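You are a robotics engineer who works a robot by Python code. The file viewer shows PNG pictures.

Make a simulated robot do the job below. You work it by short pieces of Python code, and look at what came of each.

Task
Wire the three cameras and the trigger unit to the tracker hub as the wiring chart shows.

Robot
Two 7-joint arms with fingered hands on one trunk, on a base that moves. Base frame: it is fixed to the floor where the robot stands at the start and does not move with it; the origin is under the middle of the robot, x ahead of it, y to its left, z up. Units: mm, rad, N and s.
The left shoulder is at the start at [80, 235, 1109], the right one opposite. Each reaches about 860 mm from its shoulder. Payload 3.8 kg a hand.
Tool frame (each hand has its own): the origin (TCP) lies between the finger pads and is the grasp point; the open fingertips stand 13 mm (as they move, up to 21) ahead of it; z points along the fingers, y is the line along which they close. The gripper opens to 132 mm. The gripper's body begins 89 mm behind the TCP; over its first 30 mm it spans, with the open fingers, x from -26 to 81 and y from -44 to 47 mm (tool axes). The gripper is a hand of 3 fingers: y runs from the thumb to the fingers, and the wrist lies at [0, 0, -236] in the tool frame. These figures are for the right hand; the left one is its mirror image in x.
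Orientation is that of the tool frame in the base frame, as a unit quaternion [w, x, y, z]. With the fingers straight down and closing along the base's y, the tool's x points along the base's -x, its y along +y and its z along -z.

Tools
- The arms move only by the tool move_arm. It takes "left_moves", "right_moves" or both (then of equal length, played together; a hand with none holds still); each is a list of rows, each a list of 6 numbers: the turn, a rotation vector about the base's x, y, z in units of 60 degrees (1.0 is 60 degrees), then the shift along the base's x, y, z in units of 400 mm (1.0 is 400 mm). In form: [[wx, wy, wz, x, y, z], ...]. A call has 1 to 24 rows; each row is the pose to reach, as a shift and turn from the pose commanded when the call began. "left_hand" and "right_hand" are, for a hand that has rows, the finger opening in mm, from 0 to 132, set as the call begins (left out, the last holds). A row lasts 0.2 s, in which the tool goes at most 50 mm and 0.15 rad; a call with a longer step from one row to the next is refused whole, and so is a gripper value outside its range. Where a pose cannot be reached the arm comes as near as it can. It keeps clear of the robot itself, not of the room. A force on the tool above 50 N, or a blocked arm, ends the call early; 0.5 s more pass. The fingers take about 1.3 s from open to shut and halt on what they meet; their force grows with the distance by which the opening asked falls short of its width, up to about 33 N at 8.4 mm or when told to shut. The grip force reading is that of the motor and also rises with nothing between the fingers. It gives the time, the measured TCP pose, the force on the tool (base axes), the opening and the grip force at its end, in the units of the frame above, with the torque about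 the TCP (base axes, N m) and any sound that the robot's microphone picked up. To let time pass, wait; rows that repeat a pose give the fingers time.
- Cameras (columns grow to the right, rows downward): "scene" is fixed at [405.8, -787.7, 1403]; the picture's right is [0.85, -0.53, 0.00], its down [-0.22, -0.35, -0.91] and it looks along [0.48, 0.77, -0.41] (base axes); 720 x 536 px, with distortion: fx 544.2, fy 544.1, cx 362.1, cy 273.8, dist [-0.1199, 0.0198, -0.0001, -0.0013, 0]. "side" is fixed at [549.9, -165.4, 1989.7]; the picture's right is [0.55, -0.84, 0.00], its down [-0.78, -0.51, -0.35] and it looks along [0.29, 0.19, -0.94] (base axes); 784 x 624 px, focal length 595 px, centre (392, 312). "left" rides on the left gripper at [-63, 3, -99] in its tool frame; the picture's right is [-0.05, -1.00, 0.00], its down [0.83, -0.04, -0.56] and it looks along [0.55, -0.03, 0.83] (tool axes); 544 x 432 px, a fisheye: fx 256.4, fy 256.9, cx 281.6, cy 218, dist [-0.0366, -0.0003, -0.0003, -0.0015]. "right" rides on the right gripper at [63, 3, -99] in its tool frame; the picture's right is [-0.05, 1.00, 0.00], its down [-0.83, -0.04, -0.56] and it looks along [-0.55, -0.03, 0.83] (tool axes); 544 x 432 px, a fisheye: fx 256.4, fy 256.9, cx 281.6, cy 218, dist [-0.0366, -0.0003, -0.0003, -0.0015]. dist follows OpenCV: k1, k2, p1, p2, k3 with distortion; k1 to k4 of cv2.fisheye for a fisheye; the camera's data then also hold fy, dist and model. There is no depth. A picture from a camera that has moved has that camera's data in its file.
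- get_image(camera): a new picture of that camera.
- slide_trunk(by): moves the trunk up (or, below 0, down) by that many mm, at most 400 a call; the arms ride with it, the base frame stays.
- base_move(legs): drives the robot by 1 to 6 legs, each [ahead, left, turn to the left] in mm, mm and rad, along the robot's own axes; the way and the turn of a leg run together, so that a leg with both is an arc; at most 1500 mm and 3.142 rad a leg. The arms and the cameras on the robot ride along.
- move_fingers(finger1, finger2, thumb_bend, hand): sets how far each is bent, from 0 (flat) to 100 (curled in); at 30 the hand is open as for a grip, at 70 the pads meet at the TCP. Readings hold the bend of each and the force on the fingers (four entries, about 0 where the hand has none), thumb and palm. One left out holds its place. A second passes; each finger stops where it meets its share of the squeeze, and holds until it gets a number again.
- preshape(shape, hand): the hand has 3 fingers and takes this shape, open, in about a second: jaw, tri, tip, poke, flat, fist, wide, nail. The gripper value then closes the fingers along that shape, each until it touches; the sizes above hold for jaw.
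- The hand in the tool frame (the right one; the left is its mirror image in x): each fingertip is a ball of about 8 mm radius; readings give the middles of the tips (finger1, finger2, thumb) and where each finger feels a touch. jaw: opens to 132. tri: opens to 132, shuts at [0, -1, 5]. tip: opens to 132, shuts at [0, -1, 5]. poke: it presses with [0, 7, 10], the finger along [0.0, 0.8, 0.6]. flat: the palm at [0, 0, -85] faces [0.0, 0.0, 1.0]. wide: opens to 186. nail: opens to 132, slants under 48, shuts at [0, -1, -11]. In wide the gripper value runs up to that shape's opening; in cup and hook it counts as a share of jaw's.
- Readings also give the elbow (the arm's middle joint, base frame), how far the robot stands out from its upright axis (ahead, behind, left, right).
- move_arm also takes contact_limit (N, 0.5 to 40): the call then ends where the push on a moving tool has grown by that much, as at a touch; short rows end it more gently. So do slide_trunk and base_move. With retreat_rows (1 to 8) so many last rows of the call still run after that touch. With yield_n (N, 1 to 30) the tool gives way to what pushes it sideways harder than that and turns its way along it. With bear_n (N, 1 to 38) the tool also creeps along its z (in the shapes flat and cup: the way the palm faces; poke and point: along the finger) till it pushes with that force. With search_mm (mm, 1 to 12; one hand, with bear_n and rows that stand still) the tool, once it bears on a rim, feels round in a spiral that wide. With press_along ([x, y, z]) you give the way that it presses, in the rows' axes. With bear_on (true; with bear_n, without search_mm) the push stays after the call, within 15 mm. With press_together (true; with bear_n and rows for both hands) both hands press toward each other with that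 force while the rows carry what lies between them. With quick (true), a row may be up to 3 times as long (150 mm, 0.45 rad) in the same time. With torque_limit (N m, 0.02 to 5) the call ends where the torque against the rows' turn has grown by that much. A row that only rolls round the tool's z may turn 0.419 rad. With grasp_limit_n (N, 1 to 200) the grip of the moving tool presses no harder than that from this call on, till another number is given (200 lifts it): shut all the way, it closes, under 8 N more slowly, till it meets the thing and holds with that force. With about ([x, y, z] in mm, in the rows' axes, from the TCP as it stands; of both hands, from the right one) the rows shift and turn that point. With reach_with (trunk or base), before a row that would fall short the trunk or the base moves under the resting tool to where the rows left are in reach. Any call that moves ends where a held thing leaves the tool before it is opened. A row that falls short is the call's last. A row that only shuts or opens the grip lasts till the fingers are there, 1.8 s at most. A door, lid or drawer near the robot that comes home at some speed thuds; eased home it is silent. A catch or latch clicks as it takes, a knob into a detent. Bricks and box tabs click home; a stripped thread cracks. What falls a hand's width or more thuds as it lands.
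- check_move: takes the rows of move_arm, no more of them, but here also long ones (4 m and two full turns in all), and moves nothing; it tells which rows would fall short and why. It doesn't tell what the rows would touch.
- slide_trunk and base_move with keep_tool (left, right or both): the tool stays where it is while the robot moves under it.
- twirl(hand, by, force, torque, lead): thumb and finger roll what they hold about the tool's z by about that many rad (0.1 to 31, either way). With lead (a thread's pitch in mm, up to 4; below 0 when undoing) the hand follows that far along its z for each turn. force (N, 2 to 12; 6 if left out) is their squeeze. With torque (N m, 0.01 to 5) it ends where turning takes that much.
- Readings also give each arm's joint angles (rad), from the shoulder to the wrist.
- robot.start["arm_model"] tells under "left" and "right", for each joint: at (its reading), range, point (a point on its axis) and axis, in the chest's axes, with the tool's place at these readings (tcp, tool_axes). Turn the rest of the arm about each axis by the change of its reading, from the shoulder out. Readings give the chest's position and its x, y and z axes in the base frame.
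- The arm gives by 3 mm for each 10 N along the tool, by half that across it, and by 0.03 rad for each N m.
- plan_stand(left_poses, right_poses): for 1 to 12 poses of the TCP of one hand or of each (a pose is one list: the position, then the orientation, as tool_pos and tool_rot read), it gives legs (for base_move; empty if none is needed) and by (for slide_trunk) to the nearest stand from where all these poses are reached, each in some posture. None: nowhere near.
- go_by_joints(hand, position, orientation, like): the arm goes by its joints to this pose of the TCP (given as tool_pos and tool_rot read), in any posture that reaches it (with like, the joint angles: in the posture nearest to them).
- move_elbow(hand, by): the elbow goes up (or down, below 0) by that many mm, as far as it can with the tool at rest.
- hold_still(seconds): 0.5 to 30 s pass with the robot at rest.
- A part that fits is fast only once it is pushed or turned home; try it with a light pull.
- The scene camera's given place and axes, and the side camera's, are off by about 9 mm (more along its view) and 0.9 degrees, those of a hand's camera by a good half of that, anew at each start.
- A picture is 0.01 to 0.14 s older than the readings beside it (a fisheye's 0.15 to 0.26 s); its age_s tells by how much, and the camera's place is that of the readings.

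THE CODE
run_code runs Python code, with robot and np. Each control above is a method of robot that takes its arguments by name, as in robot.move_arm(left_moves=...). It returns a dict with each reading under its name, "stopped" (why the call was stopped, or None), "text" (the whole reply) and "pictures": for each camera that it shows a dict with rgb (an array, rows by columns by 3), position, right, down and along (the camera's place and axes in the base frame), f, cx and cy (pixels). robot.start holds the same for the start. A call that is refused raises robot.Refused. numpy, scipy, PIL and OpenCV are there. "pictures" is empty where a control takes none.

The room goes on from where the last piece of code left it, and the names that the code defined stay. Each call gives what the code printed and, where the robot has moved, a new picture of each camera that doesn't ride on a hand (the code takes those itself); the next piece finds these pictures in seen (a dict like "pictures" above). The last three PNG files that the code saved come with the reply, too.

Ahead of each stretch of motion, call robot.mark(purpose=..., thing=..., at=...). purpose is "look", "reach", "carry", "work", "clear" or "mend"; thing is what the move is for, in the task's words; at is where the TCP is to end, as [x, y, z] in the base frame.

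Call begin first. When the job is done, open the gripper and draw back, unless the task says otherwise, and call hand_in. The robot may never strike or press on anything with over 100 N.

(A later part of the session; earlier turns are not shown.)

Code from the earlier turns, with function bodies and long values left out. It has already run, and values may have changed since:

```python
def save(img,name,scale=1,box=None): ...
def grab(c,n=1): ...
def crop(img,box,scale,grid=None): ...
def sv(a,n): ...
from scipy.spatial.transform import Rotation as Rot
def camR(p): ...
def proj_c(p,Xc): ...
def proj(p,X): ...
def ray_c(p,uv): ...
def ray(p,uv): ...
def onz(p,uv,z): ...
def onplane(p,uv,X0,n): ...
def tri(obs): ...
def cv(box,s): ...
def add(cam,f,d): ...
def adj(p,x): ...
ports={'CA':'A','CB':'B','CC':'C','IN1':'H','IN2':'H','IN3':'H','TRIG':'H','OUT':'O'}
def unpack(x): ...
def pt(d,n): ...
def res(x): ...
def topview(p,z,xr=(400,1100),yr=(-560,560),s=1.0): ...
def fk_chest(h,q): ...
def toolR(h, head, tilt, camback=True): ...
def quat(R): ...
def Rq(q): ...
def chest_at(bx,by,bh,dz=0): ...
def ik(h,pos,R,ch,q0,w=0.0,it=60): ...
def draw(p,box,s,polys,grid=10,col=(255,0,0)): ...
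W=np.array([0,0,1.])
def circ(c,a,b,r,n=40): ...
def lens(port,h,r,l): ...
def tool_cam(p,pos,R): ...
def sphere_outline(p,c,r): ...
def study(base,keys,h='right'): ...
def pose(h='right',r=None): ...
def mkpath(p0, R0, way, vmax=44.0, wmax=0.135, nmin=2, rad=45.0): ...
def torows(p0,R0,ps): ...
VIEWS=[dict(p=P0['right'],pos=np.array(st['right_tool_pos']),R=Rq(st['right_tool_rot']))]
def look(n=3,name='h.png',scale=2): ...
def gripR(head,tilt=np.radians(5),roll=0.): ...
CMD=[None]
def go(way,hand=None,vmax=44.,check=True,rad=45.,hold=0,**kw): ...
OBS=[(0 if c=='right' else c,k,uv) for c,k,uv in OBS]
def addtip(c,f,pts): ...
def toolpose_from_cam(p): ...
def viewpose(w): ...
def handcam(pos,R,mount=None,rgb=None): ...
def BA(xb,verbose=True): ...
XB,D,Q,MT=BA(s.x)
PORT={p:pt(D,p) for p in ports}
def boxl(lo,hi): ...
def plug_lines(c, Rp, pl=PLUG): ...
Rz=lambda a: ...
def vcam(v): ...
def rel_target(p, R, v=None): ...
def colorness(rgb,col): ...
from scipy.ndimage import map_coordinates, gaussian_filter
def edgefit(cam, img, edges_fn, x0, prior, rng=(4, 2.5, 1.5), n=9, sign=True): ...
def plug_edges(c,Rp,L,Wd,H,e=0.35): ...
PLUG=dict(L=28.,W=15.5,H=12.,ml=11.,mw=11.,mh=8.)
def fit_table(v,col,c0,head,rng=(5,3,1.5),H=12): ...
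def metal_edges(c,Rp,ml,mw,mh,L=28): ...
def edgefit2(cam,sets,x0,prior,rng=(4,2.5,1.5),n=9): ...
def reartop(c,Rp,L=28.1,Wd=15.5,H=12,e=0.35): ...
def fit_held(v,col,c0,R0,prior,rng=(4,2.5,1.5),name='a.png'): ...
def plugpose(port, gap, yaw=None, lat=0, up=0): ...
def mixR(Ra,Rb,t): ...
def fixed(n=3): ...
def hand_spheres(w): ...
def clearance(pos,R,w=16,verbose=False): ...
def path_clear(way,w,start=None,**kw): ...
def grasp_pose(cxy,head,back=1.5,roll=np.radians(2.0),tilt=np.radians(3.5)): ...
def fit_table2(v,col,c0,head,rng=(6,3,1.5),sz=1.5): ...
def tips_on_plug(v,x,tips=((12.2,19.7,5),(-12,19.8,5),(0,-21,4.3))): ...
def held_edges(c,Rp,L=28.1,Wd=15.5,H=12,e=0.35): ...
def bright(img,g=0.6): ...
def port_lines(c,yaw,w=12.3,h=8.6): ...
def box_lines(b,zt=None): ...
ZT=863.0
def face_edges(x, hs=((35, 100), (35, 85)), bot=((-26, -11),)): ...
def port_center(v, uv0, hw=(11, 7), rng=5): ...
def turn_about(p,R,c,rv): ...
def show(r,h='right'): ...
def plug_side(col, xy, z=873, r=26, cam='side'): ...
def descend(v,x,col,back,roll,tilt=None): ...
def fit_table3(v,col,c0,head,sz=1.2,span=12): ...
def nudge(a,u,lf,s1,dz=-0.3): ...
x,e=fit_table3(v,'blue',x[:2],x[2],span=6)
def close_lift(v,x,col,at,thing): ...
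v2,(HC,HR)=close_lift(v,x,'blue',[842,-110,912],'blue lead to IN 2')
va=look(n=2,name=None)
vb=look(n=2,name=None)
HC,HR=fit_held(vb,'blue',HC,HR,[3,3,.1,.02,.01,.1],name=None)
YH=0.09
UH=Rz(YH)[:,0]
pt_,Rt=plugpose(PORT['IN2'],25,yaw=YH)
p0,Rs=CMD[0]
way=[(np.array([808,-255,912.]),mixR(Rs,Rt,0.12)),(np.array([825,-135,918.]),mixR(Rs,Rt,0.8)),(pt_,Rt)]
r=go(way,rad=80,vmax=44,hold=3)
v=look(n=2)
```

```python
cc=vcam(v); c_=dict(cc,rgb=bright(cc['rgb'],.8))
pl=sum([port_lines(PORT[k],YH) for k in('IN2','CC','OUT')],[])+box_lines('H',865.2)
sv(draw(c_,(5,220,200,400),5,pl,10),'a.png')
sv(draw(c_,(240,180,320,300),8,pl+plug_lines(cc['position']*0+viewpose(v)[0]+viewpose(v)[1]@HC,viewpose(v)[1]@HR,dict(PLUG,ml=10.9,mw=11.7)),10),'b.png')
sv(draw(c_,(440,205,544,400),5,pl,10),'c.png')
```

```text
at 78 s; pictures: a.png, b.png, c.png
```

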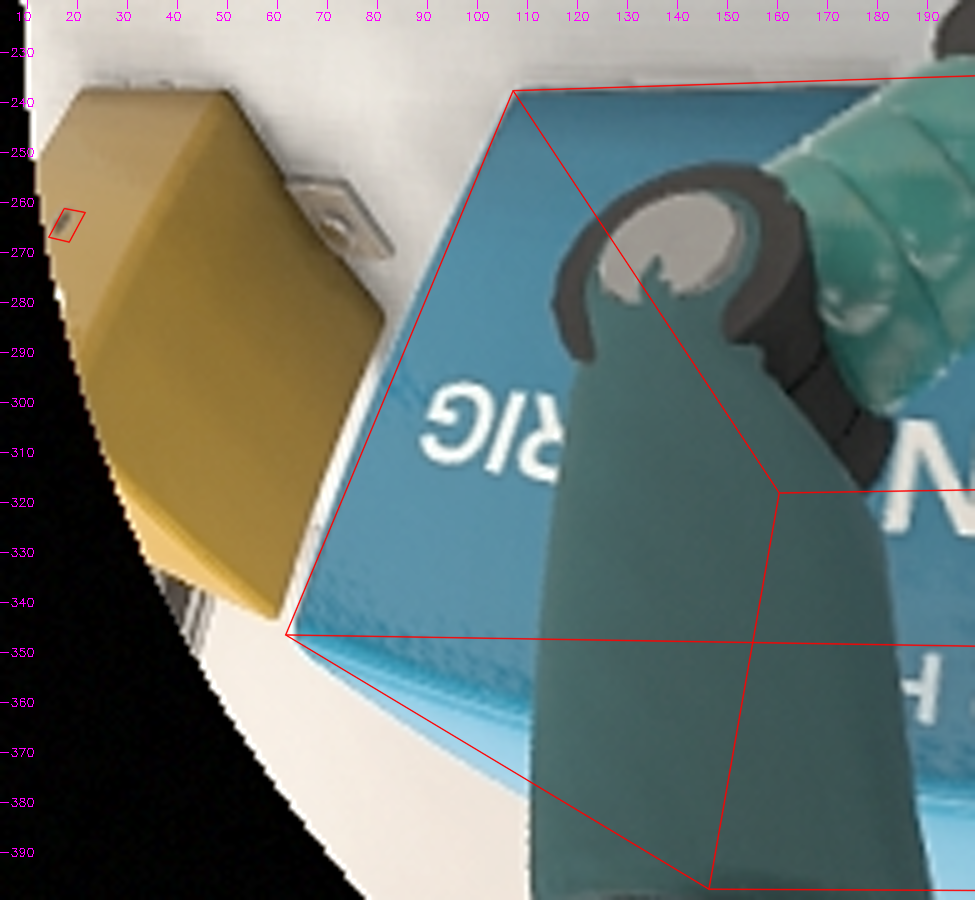

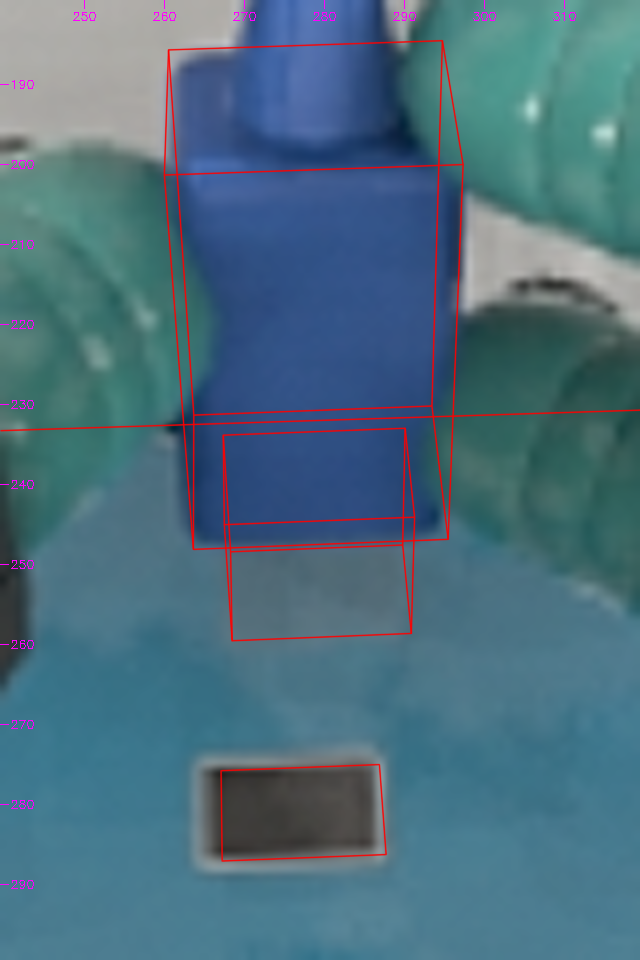

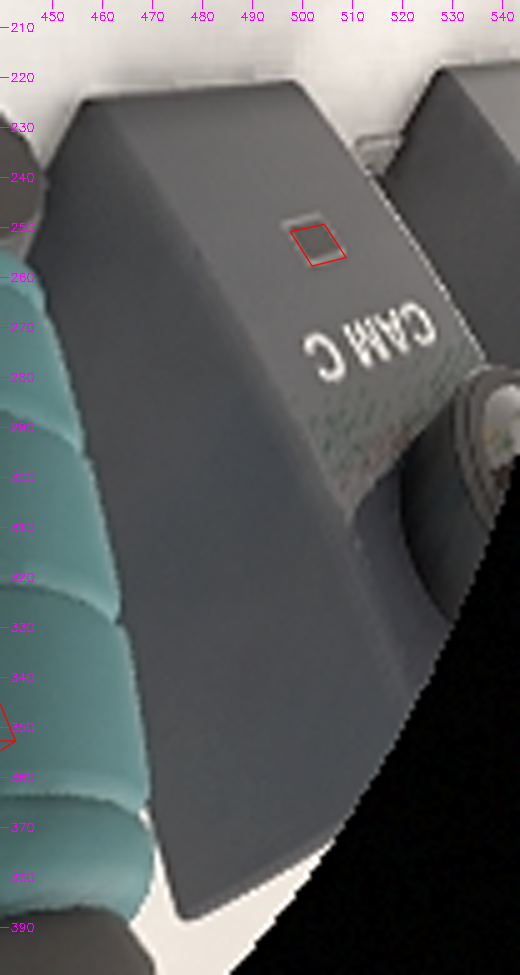

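```python
pc=port_center(v,(275.5,280.7),hw=(11.5,6.5)); print(pc)
def along_ray_z(cam,uv,z): return onz(cam,uv,z)
X=onz(cc,pc[:2],907.0); print('z=907',X,'frame',[np.linalg.norm(onplane(cc,pc[:2]+d,X,UH)-onplane(cc,pc[:2]-d,X,UH)).round(2) for d in(np.array([pc[2],0]),np.array([0,pc[3]]))])
print('BA plane',onplane(cc,pc[:2],PORT['IN2'],UH))
OBS+=[(27,'IN2',tuple(pc[:2])),(12,'CA',(282.06,296.38))]
add(27,cv((440,205),5),{'CC':(315,243),'C.bFR':(84,99),'C.bFL':(297,80),'C.tBR':(181,920),'B.bFR':(440,69)})
add(27,cv((5,220),5),{'OUT':(64,222),'H.bFR':(517,91),'H.tFR':(293,630),'O.bFL':(229,89),'O.bFR':(79,90),'O.bBL':(386,318),'O.tBL':(276,620)})
add(12,cv((0,0),2),{'CB':(193,594),'B.bFR':(175,518),'C.bFL':(96,519)})
add(7,cv((0,0),2),{'IN1':(912,432),'TRIG':(560,581),'H.bFL':(924,350),'H.tFL':(1056,508),'H.tFR':(487,728),'H.tBR':(625,786),'H.tBL':(995,648)})
XB,D2,Q2,MT2=BA(XB)
```

```text
[275.61 280.91  11.72   7.08  -0.04   0.02]
z=907 [ 904.09 -104.89  907.  ] frame [np.float64(14.3), np.float64(10.8)]
BA plane [ 904.21 -104.88  906.91]
scene [1.932, 9.7821, 10.7446, 0.0056, 0.0154, 0.0024]
side [-0.5821, -0.3513, -7.2101, -0.0046, 0.0068, -0.0019]
right [0.7289, -2.6641, 3.7425, -0.0024, 0.0004, -0.0051]
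left [6.4639, 2.6127, -0.1789, -0.0014, 0.002, 0.0018]
z0 864.0
A [863.6758, 386.6178, 0.0933, 71.1544, 66.6701, 141.0394]
B [875.9304, 241.5274, 0.0984, 71.3935, 66.4976, 141.7194]
C [888.5452, 97.6024, 0.0892, 72.0466, 66.9826, 141.4889]
H [907.5701, -131.7023, 0.0875, 236.8208, 138.5572, 106.3306]
O [930.0308, -381.0201, 0.0878, 77.3052, 77.3106, 85.877]
r1 [529.3, 60.0, 873.0]
r1t [527.0, 40.2, 871.2]
r2 [577.3, 54.9, 872.9]
r2t [575.2, 35.1, 870.9]
g1 [641.2, 443.2, 872.9]
g2 [689.1, 443.0, 873.1]
b1 [819.4, -390.5, 873.1]
b2 [865.7, -377.8, 872.9]
y1 [645.8, -204.9, 869.7]
y1t [648.7, -227.7, 867.1]
y2 [694.8, -220.6, 869.3]
y2t [692.8, -242.8, 869.0]
CA [0.1, 42.0]
CB [0.1, 42.2]
CC [0.1, 42.2]
IN1 [82.9, 41.9]
IN2 [27.3, 42.1]
IN3 [-27.5, 42.1]
TRIG [-82.8, 42.0]
OUT [-0.0, 41.9]
rms 0.6857479825017889 tipR 8.098686661935531 
view errs [[0.1, -0.2, -0.0, 0.1, 0.5, -0.5], [1.6, 3.0, -0.7, -0.7, -0.6, 0.8], [-0.7, -0.5, 0.1, 0.1, -0.4, -0.4], [0.6, -0.1, 0.9, -0.7, -0.3, -0.1], [-2.3, -0.1, -0.2, 0.4, 0.3, -1.2], [0.3, 0.3, 0.1, 1.0, -0.0, 0.4]] 
mount [ 63.1    3.73 -94.41] [[-0.0482, 0.9988, 0.0028], [-0.8297, -0.0385, -0.5568], [-0.5561, -0.0292, 0.8306]]
CA [863.66 386.75 906.02]
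CB [875.92 241.63 906.21]
CC [888.54  97.71 906.19]
IN1 [900.33 -49.12 905.87]
IN2 [ 905.19 -104.54  906.11]
IN3 [ 909.97 -159.06  906.1 ]
TRIG [ 914.8  -214.14  906.04]
OUT [ 930.03 -381.06  905.93]
at 78 s; pictures: none, as the robot has not moved
```

```python
D=D2; ZT=863.0
for c in('scene','side'): Q[c]=dict(Q2[c],rgb=Q[c]['rgb'])
PORT={k:pt(D,k) for k in ports}; YH=0.088; UH=Rz(YH)[:,0]; VH=Rz(YH)[:,1]
def enter(v,X,yaw,thing,limit=7,depth=8,lat=0,up=0,droll=0.):
    u=Rz(yaw)[:,0]; p,R=plugpose(X,0,yaw=yaw,lat=lat,up=up)
    if droll: p,R=turn_about(p,R,X,u*droll)
    pm,Rm=viewpose(v); g=(p-pm)@u; print('gap now',round(g,1),'offset lat/up',((p-pm)@np.cross(W,u)).round(2),(p-pm)[2].round(2))
    robot.mark(purpose='work',thing=thing,at=list(map(float,p+u*12)))
    pc_,Rc_=CMD[0] if CMD[0] is not None else pose(); pT,RT=rel_target(p,R,v)
    ps=[]; n=max(2,int(np.ceil((g-7)/5)))
    for t in np.arange(1,n+1)/n: ps.append((pc_+(pT-u*7-pc_)*t,mixR(Rc_,RT,t)))
    ps+=[(pT+u*d,RT) for d in np.r_[-4,-1.5,np.arange(0.5,depth+.1,1.875)]]
    ps+=[ps[-1]]
    r=robot.move_arm(right_moves=torows(pc_,Rc_,ps),contact_limit=limit); show(r); CMD[0]=None if r['stopped'] else ps[-1]
    w=look(n=1,name=None); print('in by (readings)',((viewpose(w)[0]-p)@Rz(yaw)).round(1))
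    sv(crop(bright(w['p']['rgb']),(235,175,335,295),8,10),'a.png'); return r,p
X=onz(cc,pc[:2],906.1); print(X)
r,pin=enter(v,X,YH,'blue lead into IN 2')
```

```text
[ 905.32 -104.79  906.1 ]
gap now 26.1 offset lat/up -2.61 -1.64
t 80.0 stopped stopped in row 9 (right hand): the force on the tool changed by as much as was asked; the commanded pose now lies on the row's line, as far along as the tool got
   tool_pos [873.7, -108.8, 911.3] | tool_rot [0.052, -0.061, 0.996, 0.024] | ft_force [-3.7, 0.4, -0.7] | moment [-0.05, 0.04, 0.01] | grip_width 12.1 | finger_force 33.2 | finger forces [15.7, 15.0, 0.0, 0.0, 30.1, 0.1] | fingertips [[11.9, 12.9, 4.9], [-12.7, 12.4, 4.4], [0.0, -13.7, 3.0]] | touch [[9.5, 9.0, 5.7], [-10.7, 7.5, 3.6], [-0.2, -7.9, 2.6]]
   stopped in row 9 (right hand): the force on the tool changed by as much as was asked; the commanded pose now lies on the row's line, as far along as the tool got
view 28 [ 873.7 -108.8  911.3] last readings
in by (readings) [-1.1 -1.2  0.5]
at 80 s; pictures: scene, side, a.png
```

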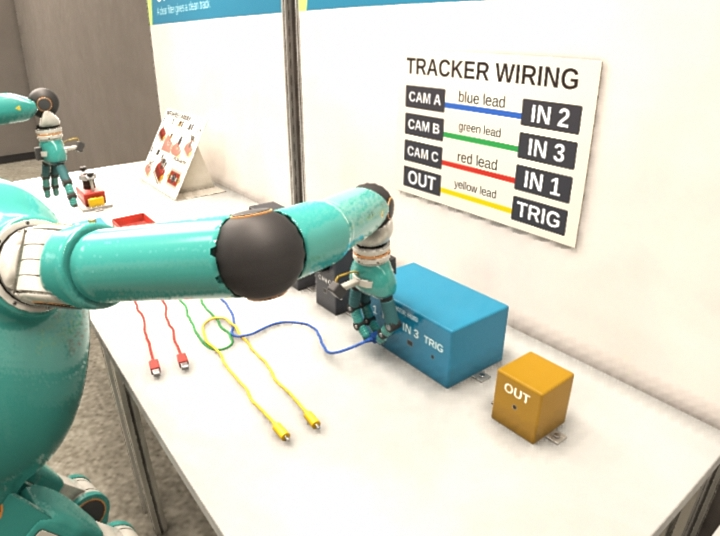

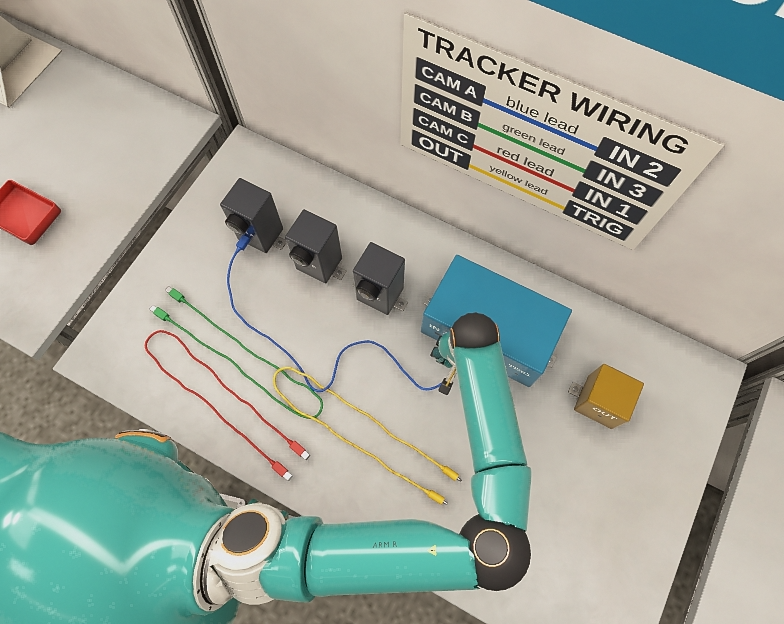

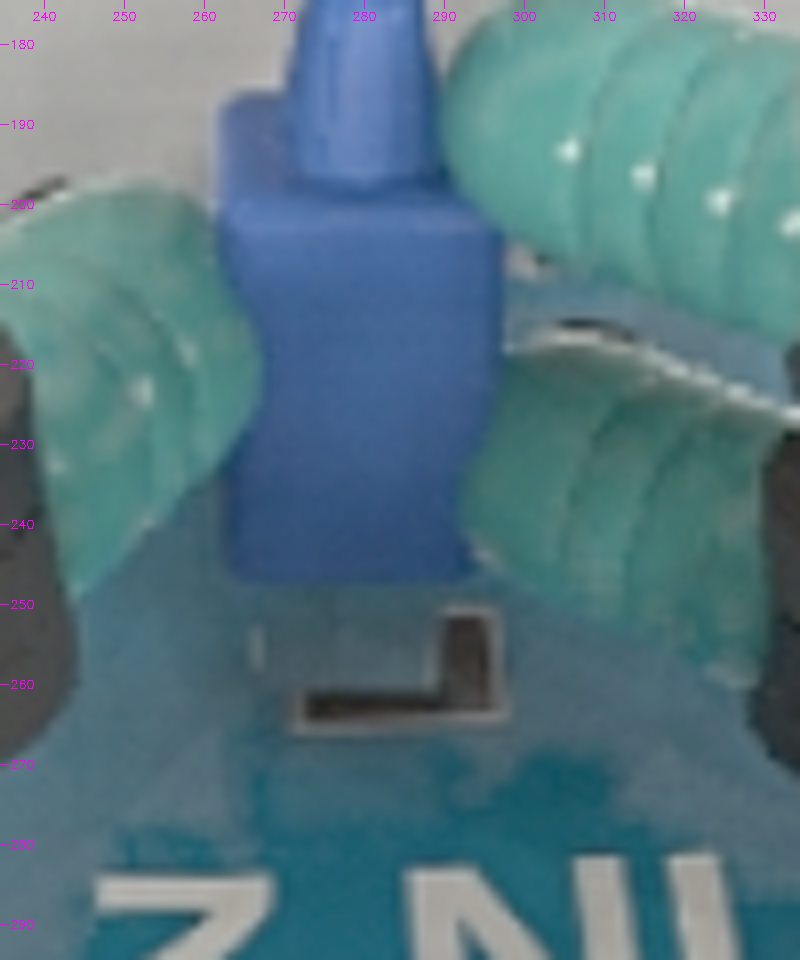

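```python
def shift(ds,hold=2,**kw):
    p0,R0=pose(); ps=[(p0+np.array(d,float),R0) for d in ds]; ps+=[ps[-1]]*hold
    r=robot.move_arm(right_moves=torows(p0,R0,ps),**kw); show(r); CMD[0]=None; return r
def zoom(name='a.png',n=1):
    w=look(n=n,name=None); sv(crop(bright(w['p']['rgb']),(245,225,320,285),14,5),name); return w
robot.mark(purpose='mend',thing='blue lead, line up with IN 2',at=list(map(float,pin)))
r=shift([-UH*2+VH*0.7,-UH*2.5+VH*3.0+W*0.5])
w=zoom()
```

```text
t 81.0 stopped None
   tool_pos [873.0, -105.7, 911.7] | tool_rot [0.053, -0.061, 0.996, 0.025] | ft_force [0.5, 0.4, -0.3] | moment [0.01, 0.02, 0.01] | grip_width 12.6 | finger_force 23.3 | finger forces [11.1, 11.1, 0.0, 0.1, 22.2, 0.1] | fingertips [[11.9, 12.9, 4.9], [-12.7, 12.4, 4.4], [0.0, -13.7, 3.0]] | touch [[8.4, 8.9, 5.1], [-10.6, 7.2, 4.5], [-0.4, -8.4, 4.0]]
view 29 [ 873.  -105.7  911.7] last readings
at 81 s; pictures: scene, side, a.png
```

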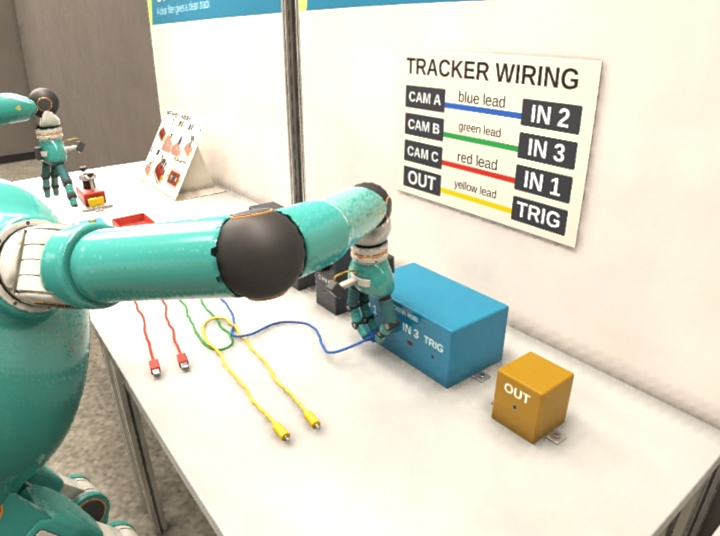

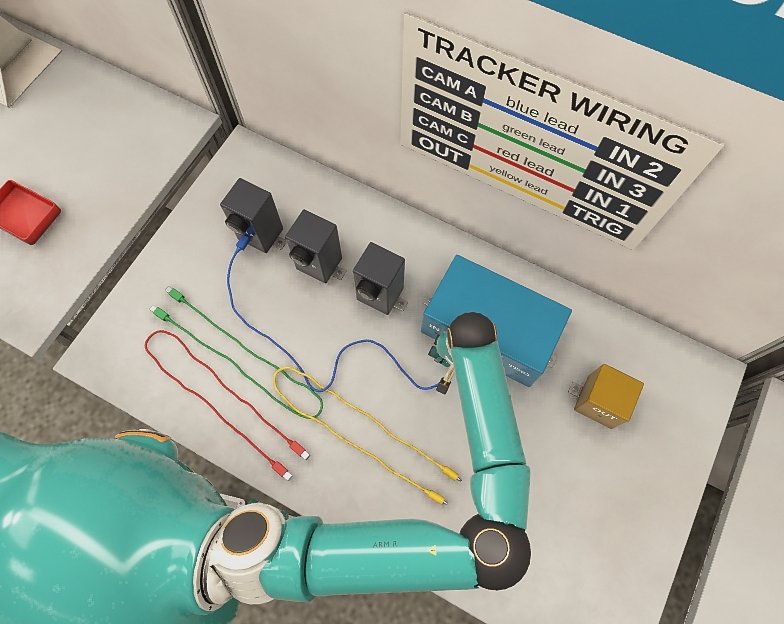

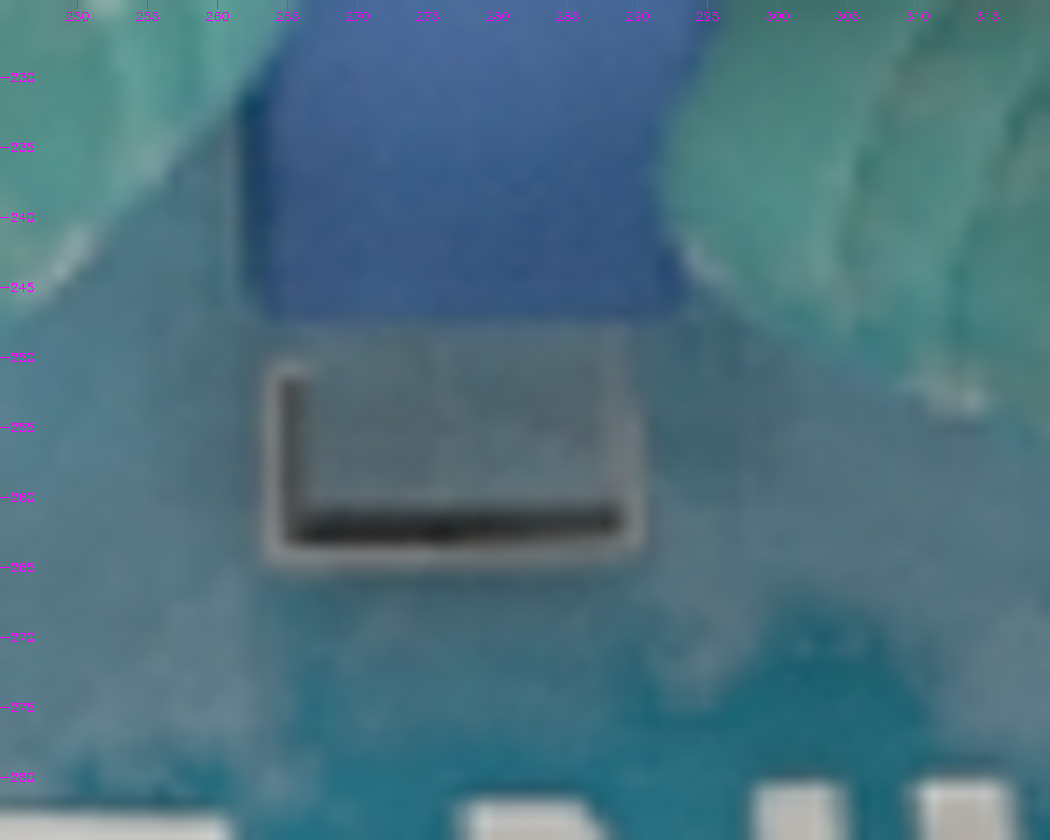

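```python
robot.mark(purpose='work',thing='blue lead into IN 2',at=list(map(float,pin+UH*12)))
r=shift([UH*d-VH*0.4 for d in(1.5,3.5,6,8.5,11,13.5,16,18,20,21.5)],hold=1,contact_limit=22)
w=look(n=1,name=None); print(((viewpose(w)[0]-pin)@Rz(YH)).round(1)); sv(crop(bright(w['p']['rgb']),(235,175,335,295),8,10),'a.png')
```

```text
t 83.5 stopped None
   tool_pos [887.0, -105.1, 911.3] | tool_rot [0.046, -0.063, 0.997, 0.028] | ft_force [-15.5, -1.4, 2.2] | moment [0.0, 0.09, 0.05] | grip_width 12.3 | finger_force 32.6 | finger forces [18.3, 15.6, 0.0, 0.1, 30.9, 0.1] | fingertips [[11.9, 12.9, 4.9], [-12.7, 12.4, 4.4], [0.0, -13.7, 3.0]] | touch [[10.5, 8.2, 5.1], [-10.7, 7.0, 3.8], [0.4, -8.8, 4.2]]
   heard: snap
view 30 [ 887.  -105.1  911.3] last readings
[12.3  0.7  0.2]
at 83 s; pictures: scene, side, a.png
```

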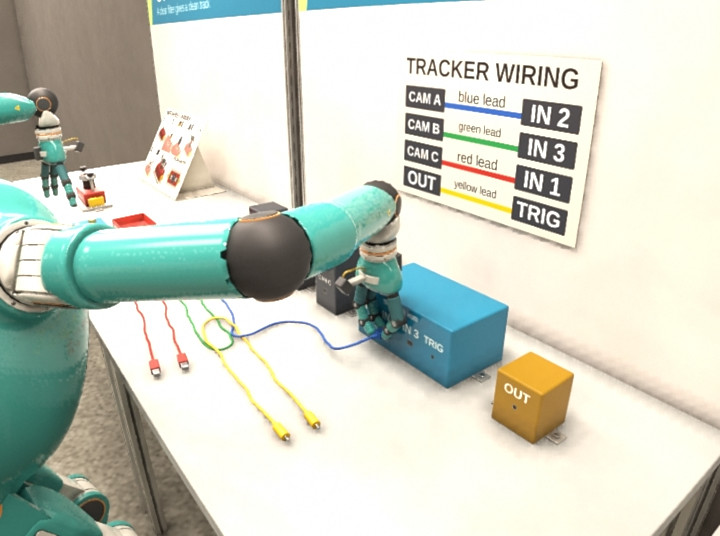

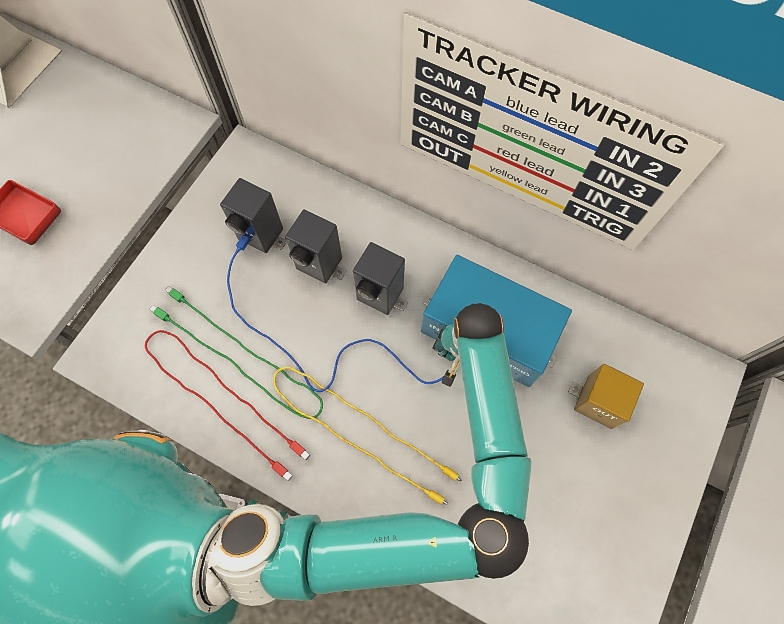

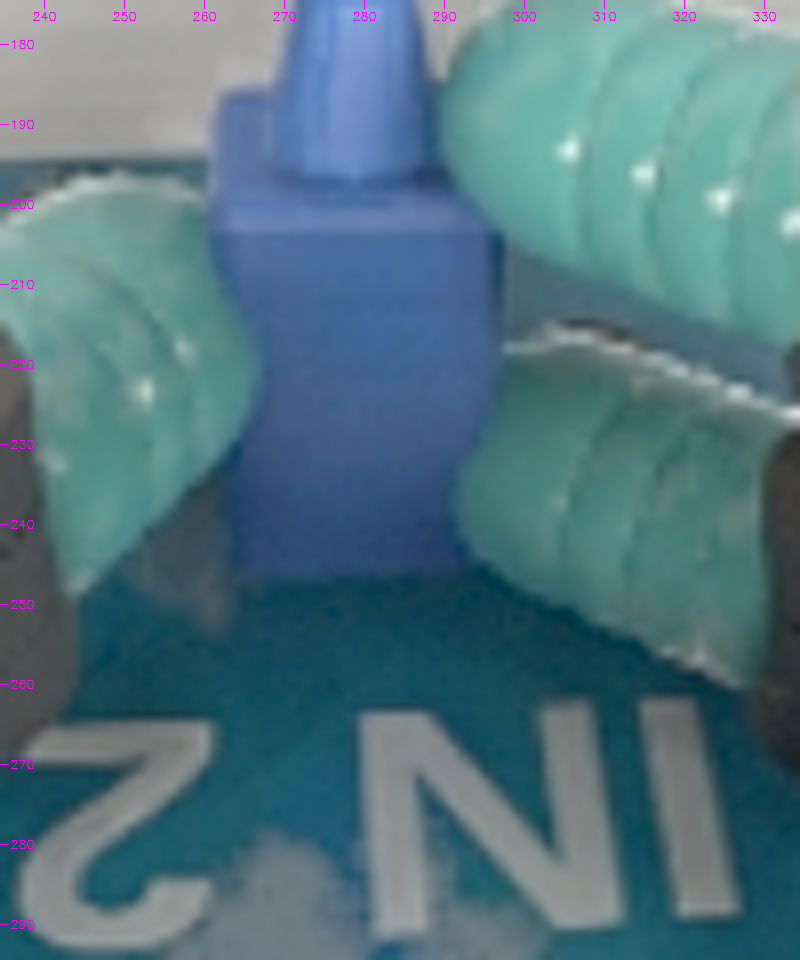

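```python
def pull_release(u,thing,back=11.5,open_=24):
    r=shift([-u*back*t for t in(.4,.8,1)],hold=1)
    i1=robot.get_image(camera='right')['pictures']['right']; p0,_=pose()
    robot.mark(purpose='clear',thing=thing,at=list(map(float,p0-u*25+W*20)))
    r=robot.move_arm(right_moves=[[0]*6]*2,right_hand=open_); show(r); CMD[0]=None
    i2=robot.get_image(camera='right')['pictures']['right']
    sv(np.hstack([crop(bright(im),(248,175,312,285),7,10) for im in(i1['rgb'],i2['rgb'])]),'b.png')
pull_release(UH,'blue lead in IN 2')
fixed(2)
sv(topview(Q['side'],870,xr=(620,730),yr=(-260,-150),s=8),'a.png')
for c_ in([693,-205],[645,-203]): print(plug_side('yellow',c_,z=870))
```

```text
t 84.3 stopped None
   tool_pos [884.6, -104.5, 911.9] | tool_rot [0.054, -0.064, 0.996, 0.029] | ft_force [5.8, -0.1, 1.4] | moment [-0.02, 0.01, 0.02] | grip_width 11.9 | finger_force 33.6 | finger forces [14.1, 14.7, 0.0, 0.0, 29.6, 0.0] | fingertips [[11.2, 11.6, 5.5], [-12.7, 12.4, 4.4], [0.0, -13.7, 3.0]] | touch [[8.2, 8.9, 5.1], [-10.4, 6.7, 4.4], [-0.6, -7.7, 4.4]]
t 86.3 stopped None
   tool_pos [884.8, -104.4, 912.0] | tool_rot [0.055, -0.063, 0.996, 0.029] | ft_force [-0.7, -0.1, 0.7] | moment [-0.01, 0.02, 0.01] | grip_width 25.0 | finger_force 0.1 | finger forces [0.1, 0.1, 0.0, 0.0, 0.0, 0.0] | fingertips [[11.9, 19.9, 5.4], [-11.3, 21.0, 5.1], [-0.4, -20.6, 4.1]] | touch None
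(array([ 695.12, -206.01]), np.float64(1.5943729849433728), array([13.8 , 28.56]))
(array([ 645.14, -204.  ]), np.float64(1.6204907632756196), array([13.82, 33.83]))
at 86 s; pictures: scene, side, b.png, a.png
```

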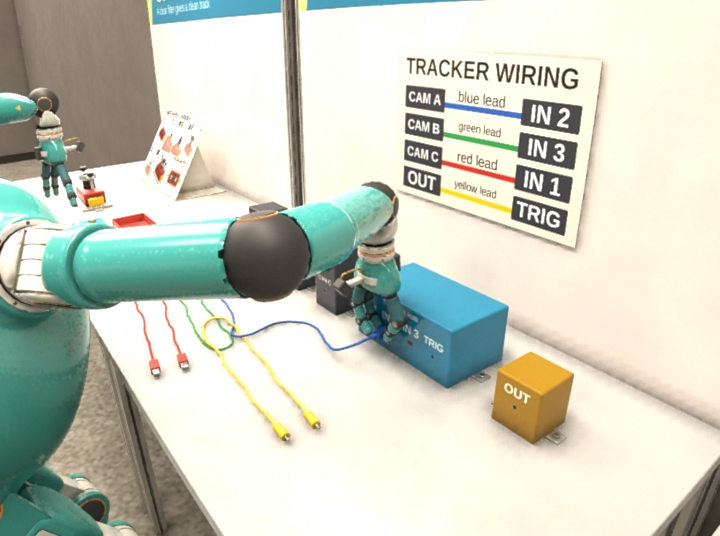

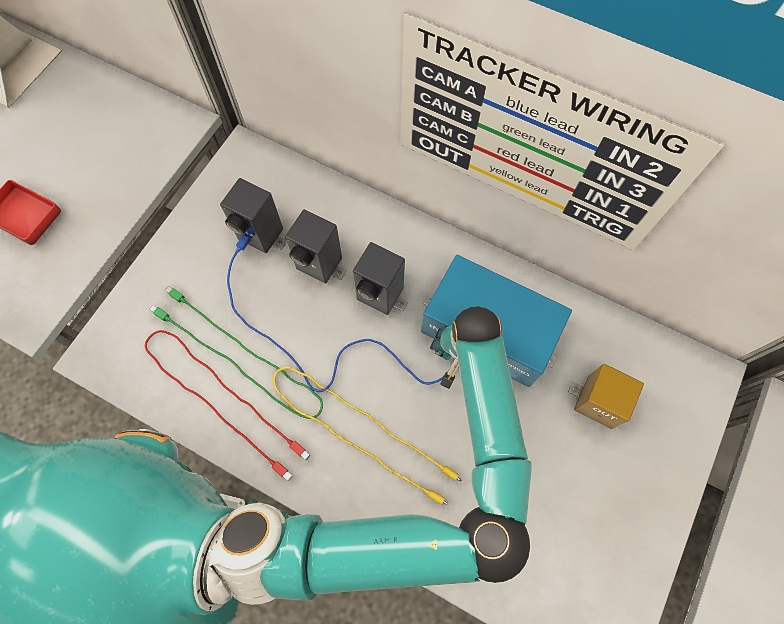

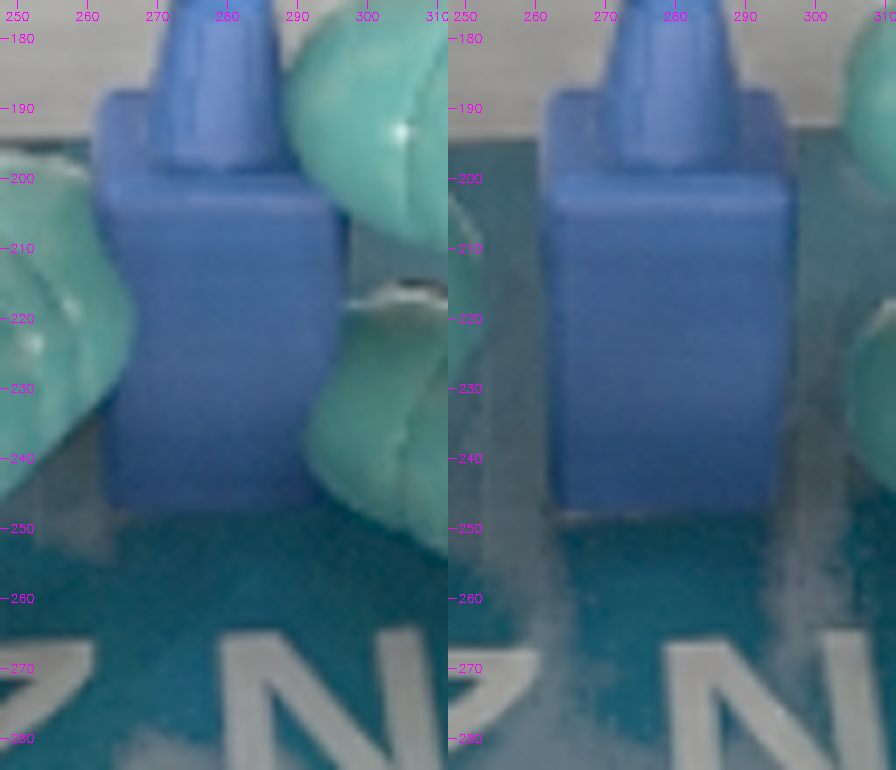

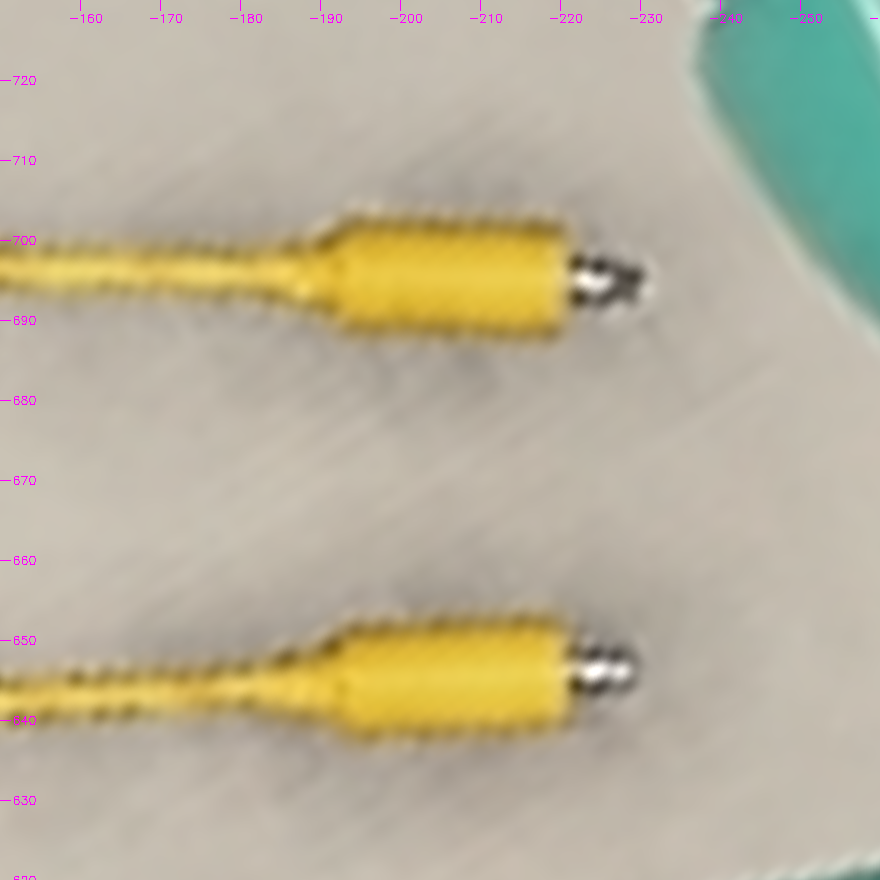

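```python
def vedge(img,u0,u1,v0,v1,sign):
    pr=gaussian_filter(img[:,u0:u1+1].mean(1),0.6); ss=np.arange(v0,v1,0.02); g=np.gradient(map_coordinates(pr,[ss],order=3))*sign; return round(ss[g.argmax()],2)
w=look(n=4,name=None)
for nm,vv in(('IN2 pushed',VIEWS[30]),('IN2 now',w)):
    im=vv['p']['rgb']; b=colorness(im,'blue'); g=colorness(im,'gray')
    print(nm,'front',[vedge(b,u_,u_+4,242,252,-1) for u_ in(266,275,285)],'rear',[vedge(g,u_,u_+3,195,204,1) for u_ in(264,286)],'N',vedge(g,281,286,258,270,1))
for nm,vv,us in(('A before',VIEWS[18],(270,276)),('A home',VIEWS[19],(269,274))):
    im=vv['p']['rgb']; b=colorness(im,'blue'); g=colorness(im,'gray')
    print(nm,'front',[vedge(b,u_,u_+4,238,256,-1) for u_ in(270,279,288)],'M',vedge(g,*us,262,280,1))
sv(np.hstack([crop(bright(vv['p']['rgb'],.5),(255,230,305,275),12,5) for vv in(VIEWS[30],w)]),'a.png')
```

```text
view 31 [ 884.8 -104.4  912. ] last readings
IN2 pushed front [np.float64(246.68), np.float64(247.3), np.float64(247.24)] rear [np.float64(200.72), np.float64(198.68)] N 263.56
IN2 now front [np.float64(247.42), np.float64(247.3), np.float64(248.12)] rear [np.float64(199.48), np.float64(199.48)] N 266.32
A before front [np.float64(244.52), np.float64(243.72), np.float64(243.12)] M 268.64
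A home front [np.float64(252.16), np.float64(251.62), np.float64(251.36)] M 272.54
at 86 s; pictures: a.png
```

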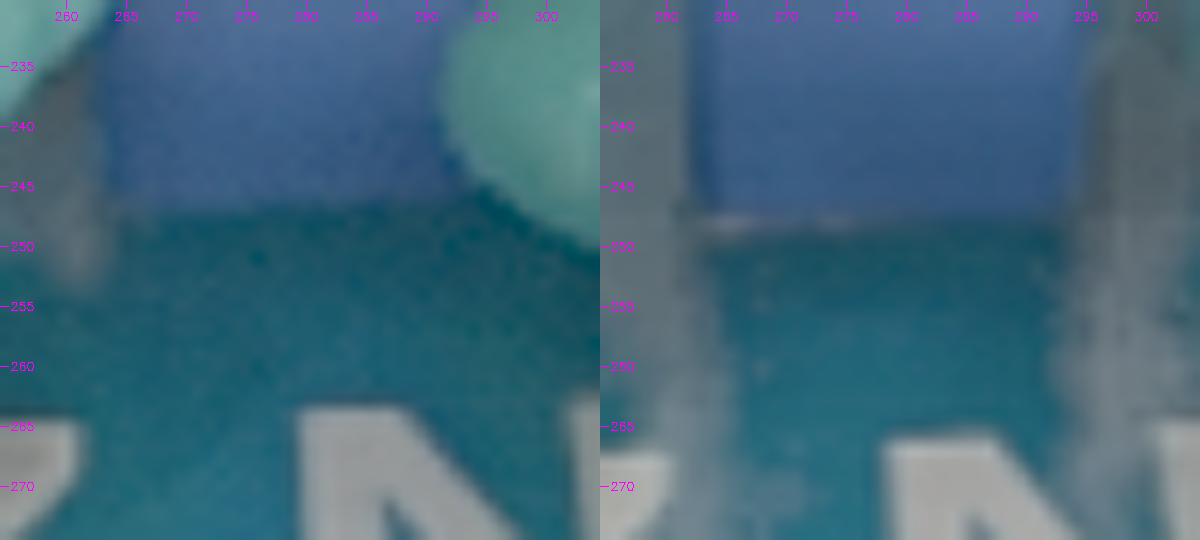

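```python
robot.mark(purpose='work',thing='press the blue plug home in IN 2',at=list(map(float,pin+UH*12)))
r=robot.move_arm(right_moves=[[0]*6]*3,right_hand=0); show(r)
r=shift([UH*d for d in(2,4,6,8,9.5)],hold=1,contact_limit=22)
def seat(vv,col='blue',lab=(281,286)):
    im=vv['p']['rgb']; b=colorness(im,col); g=colorness(im,'gray')
    f_=[float(vedge(b,u_,u_+4,238,256,-1)) for u_ in(266,275,285)]; n_=float(vedge(g,*lab,258,276,1)); print('front',f_,'label',n_,'diff',round(n_-np.mean(f_),1))
w1=look(n=2,name=None); seat(w1)
r=shift([-UH*d for d in(4,7.5)],hold=1)
w2=look(n=2,name=None); seat(w2)
robot.mark(purpose='clear',thing='blue lead in IN 2',at=list(map(float,pin-UH*12+W*20)))
r=robot.move_arm(right_moves=[[0]*6]*2,right_hand=24); show(r)
w3=look(n=2,name=None); seat(w3)
sv(np.hstack([crop(bright(vv['p']['rgb'],.5),(255,230,305,275),9,5) for vv in(w1,w2,w3)]),'a.png')
```

```text
t 88.0 stopped None
   tool_pos [884.3, -104.4, 911.6] | tool_rot [0.054, -0.064, 0.996, 0.029] | ft_force [-2.0, -0.4, -0.1] | moment [0.01, -0.02, 0.06] | grip_width 12.6 | finger_force 33.4 | finger forces [14.4, 15.8, 0.0, 0.1, 29.5, 0.0] | fingertips [[12.7, 13.2, 4.9], [-12.0, 12.2, 4.5], [-0.4, -13.4, 2.5]] | touch [[8.6, 8.7, 5.1], [-11.0, 6.3, 4.2], [-0.2, -8.1, 3.0]]
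t 89.3 stopped None
   tool_pos [884.7, -104.2, 911.7] | tool_rot [0.047, -0.065, 0.996, 0.027] | ft_force [-13.0, 0.0, 0.9] | moment [0.02, 0.1, 0.08] | grip_width 13.1 | finger_force 32.9 | finger forces [20.5, 16.4, 0.1, 0.0, 31.6, 0.0] | fingertips [[11.6, 13.2, 4.0], [-12.0, 12.2, 4.5], [-0.4, -13.4, 2.5]] | touch [[8.7, 9.3, 5.4], [-10.9, 6.8, 4.4], [-0.9, -7.0, 2.9]]
view 32 [ 884.7 -104.2  911.7] last readings
front [249.22, 249.22, 249.2] label 266.78 diff 17.6
t 90.2 stopped None
   tool_pos [885.0, -104.4, 910.5] | tool_rot [0.053, -0.065, 0.996, 0.028] | ft_force [0.4, -1.1, -0.4] | moment [0.01, 0.05, 0.07] | grip_width 13.0 | finger_force 33.1 | finger forces [14.6, 16.6, 0.0, 0.1, 30.3, 0.1] | fingertips [[11.6, 12.2, 4.7], [-12.0, 12.2, 4.5], [-0.4, -13.4, 2.5]] | touch [[7.2, 8.7, 5.1], [-11.2, 7.3, 4.6], [-1.3, -7.1, 3.2]]
view 33 [ 885.  -104.4  910.5] last readings
front [249.5, 250.2, 250.16] label 267.52 diff 17.6
t 91.7 stopped None
   tool_pos [884.5, -104.0, 910.5] | tool_rot [0.053, -0.064, 0.996, 0.028] | ft_force [0.3, -0.5, 0.1] | moment [0.0, 0.02, -0.01] | grip_width 23.2 | finger_force 0.1 | finger forces [0.0, 0.0, 0.1, 0.0, 0.0, 0.1] | fingertips [[12.2, 18.4, 5.0], [-12.0, 20.5, 4.9], [0.7, -21.1, 4.0]] | touch None
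view 34 [ 884.5 -104.   910.5] last readings
front [250.38, 250.42, 250.1] label 267.66 diff 17.4
at 92 s; pictures: scene, side, a.png
```

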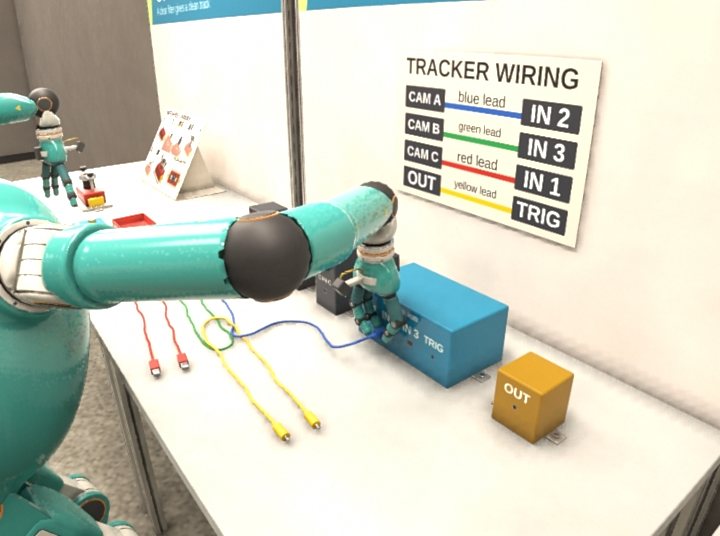

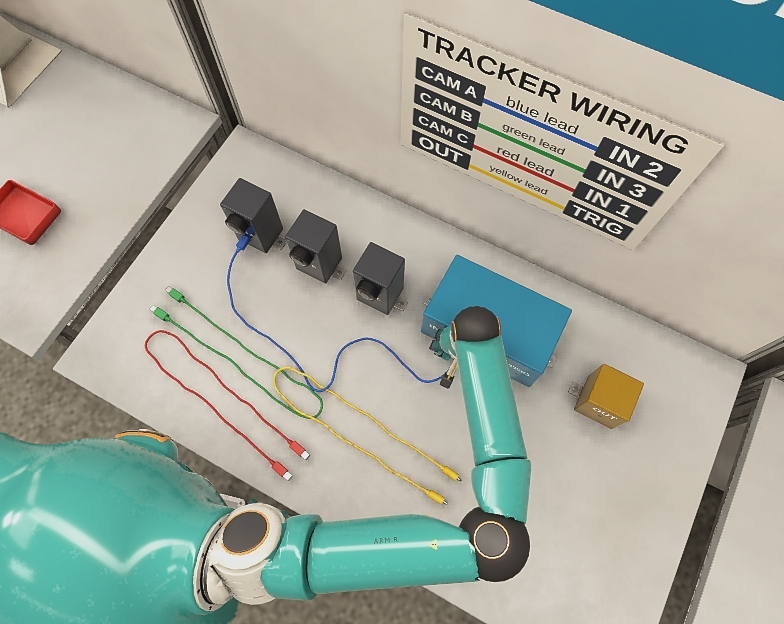

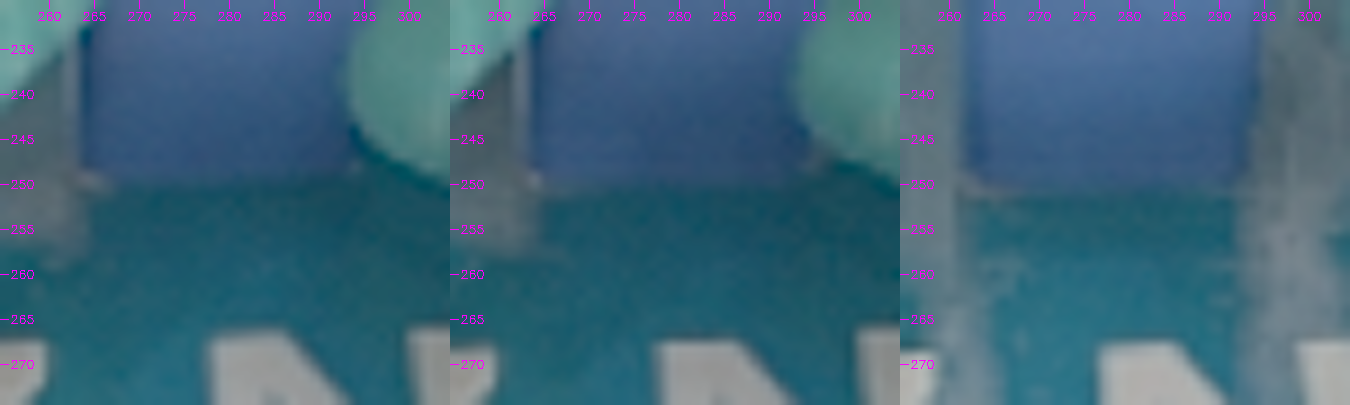

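```python
robot.mark(purpose='work',thing='press the blue plug home in IN 2',at=list(map(float,pin+UH*12)))
r=shift([UH*2.2+W*0.7],hold=1)
r=robot.move_arm(right_moves=[[0]*6]*3,right_hand=0); show(r)
w0=look(n=2,name=None); seat(w0)
r=shift([UH*d for d in(2.5,5,7.5,10,12,13.5)],hold=1,contact_limit=24)
w1=look(n=2,name=None); seat(w1)
f_=-r['right_ft_force'][0]
r=shift([-UH*d*f_ for d in(.3,.55)],hold=1)
w2=look(n=2,name=None); seat(w2)
sv(np.hstack([crop(bright(vv['p']['rgb'],.5),(255,230,305,275),9,5) for vv in(w0,w1,w2)]),'a.png')
```

```text
t 92.2 stopped None
   tool_pos [886.8, -104.0, 911.5] | tool_rot [0.053, -0.064, 0.996, 0.028] | ft_force [0.9, 0.4, 0.3] | moment [0.01, 0.03, -0.02] | grip_width 24.1 | finger_force 0.1 | finger forces [0.1, 0.0, 0.1, 0.1, 0.1, 0.0] | fingertips [[12.2, 18.4, 5.0], [-12.0, 20.5, 4.9], [0.7, -21.1, 4.0]] | touch None
t 93.7 stopped None
   tool_pos [886.4, -104.1, 911.0] | tool_rot [0.051, -0.064, 0.996, 0.027] | ft_force [-1.5, -0.1, -0.5] | moment [0.02, 0.03, 0.0] | grip_width 10.6 | finger_force 32.9 | finger forces [14.9, 15.1, 0.0, 0.0, 29.7, 0.0] | fingertips [[12.6, 13.6, 5.5], [-11.6, 12.4, 5.4], [-0.6, -13.5, 2.8]] | touch [[8.7, 9.0, 5.1], [-11.5, 7.2, 4.6], [-0.8, -8.3, 4.3]]
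view 35 [ 886.4 -104.1  911. ] last readings
front [247.46, 248.22, 248.44] label 264.84 diff 16.8
t 95.6 stopped stopped in row 7 (right hand): the force on the tool changed by as much as was asked; the commanded pose now lies on the row's line, as far along as the tool got
   tool_pos [887.1, -104.0, 910.6] | tool_rot [0.04, -0.066, 0.997, 0.027] | ft_force [-9.1, -1.3, 1.7] | moment [0.04, 0.02, 0.07] | grip_width 11.2 | finger_force 33.3 | finger forces [16.4, 17.6, 0.0, 0.1, 31.8, 0.1] | fingertips [[12.6, 13.6, 5.5], [-11.6, 12.4, 5.4], [-0.6, -13.5, 2.8]] | touch [[9.4, 9.0, 5.1], [-10.6, 7.9, 4.8], [-0.3, -8.2, 4.2]]
   stopped in row 7 (right hand): the force on the tool changed by as much as was asked; the commanded pose now lies on the row's line, as far along as the tool got
view 36 [ 887.1 -104.   910.6] last readings
front [247.58, 248.16, 248.24] label 263.82 diff 15.8
t 96.2 stopped None
   tool_pos [885.9, -104.7, 910.9] | tool_rot [0.043, -0.065, 0.997, 0.026] | ft_force [0.8, -0.8, 1.4] | moment [0.02, -0.03, 0.04] | grip_width 11.2 | finger_force 33.1 | finger forces [14.7, 16.6, 0.0, 0.1, 31.9, 0.0] | fingertips [[12.6, 13.6, 5.5], [-11.6, 12.4, 5.4], [-0.6, -13.5, 2.8]] | touch [[9.1, 9.2, 5.1], [-11.0, 6.9, 5.1], [-1.3, -7.6, 4.0]]
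view 37 [ 885.9 -104.7  910.9] last readings
front [248.34, 248.72, 248.3] label 264.84 diff 16.4
at 96 s; pictures: scene, side, a.png
```

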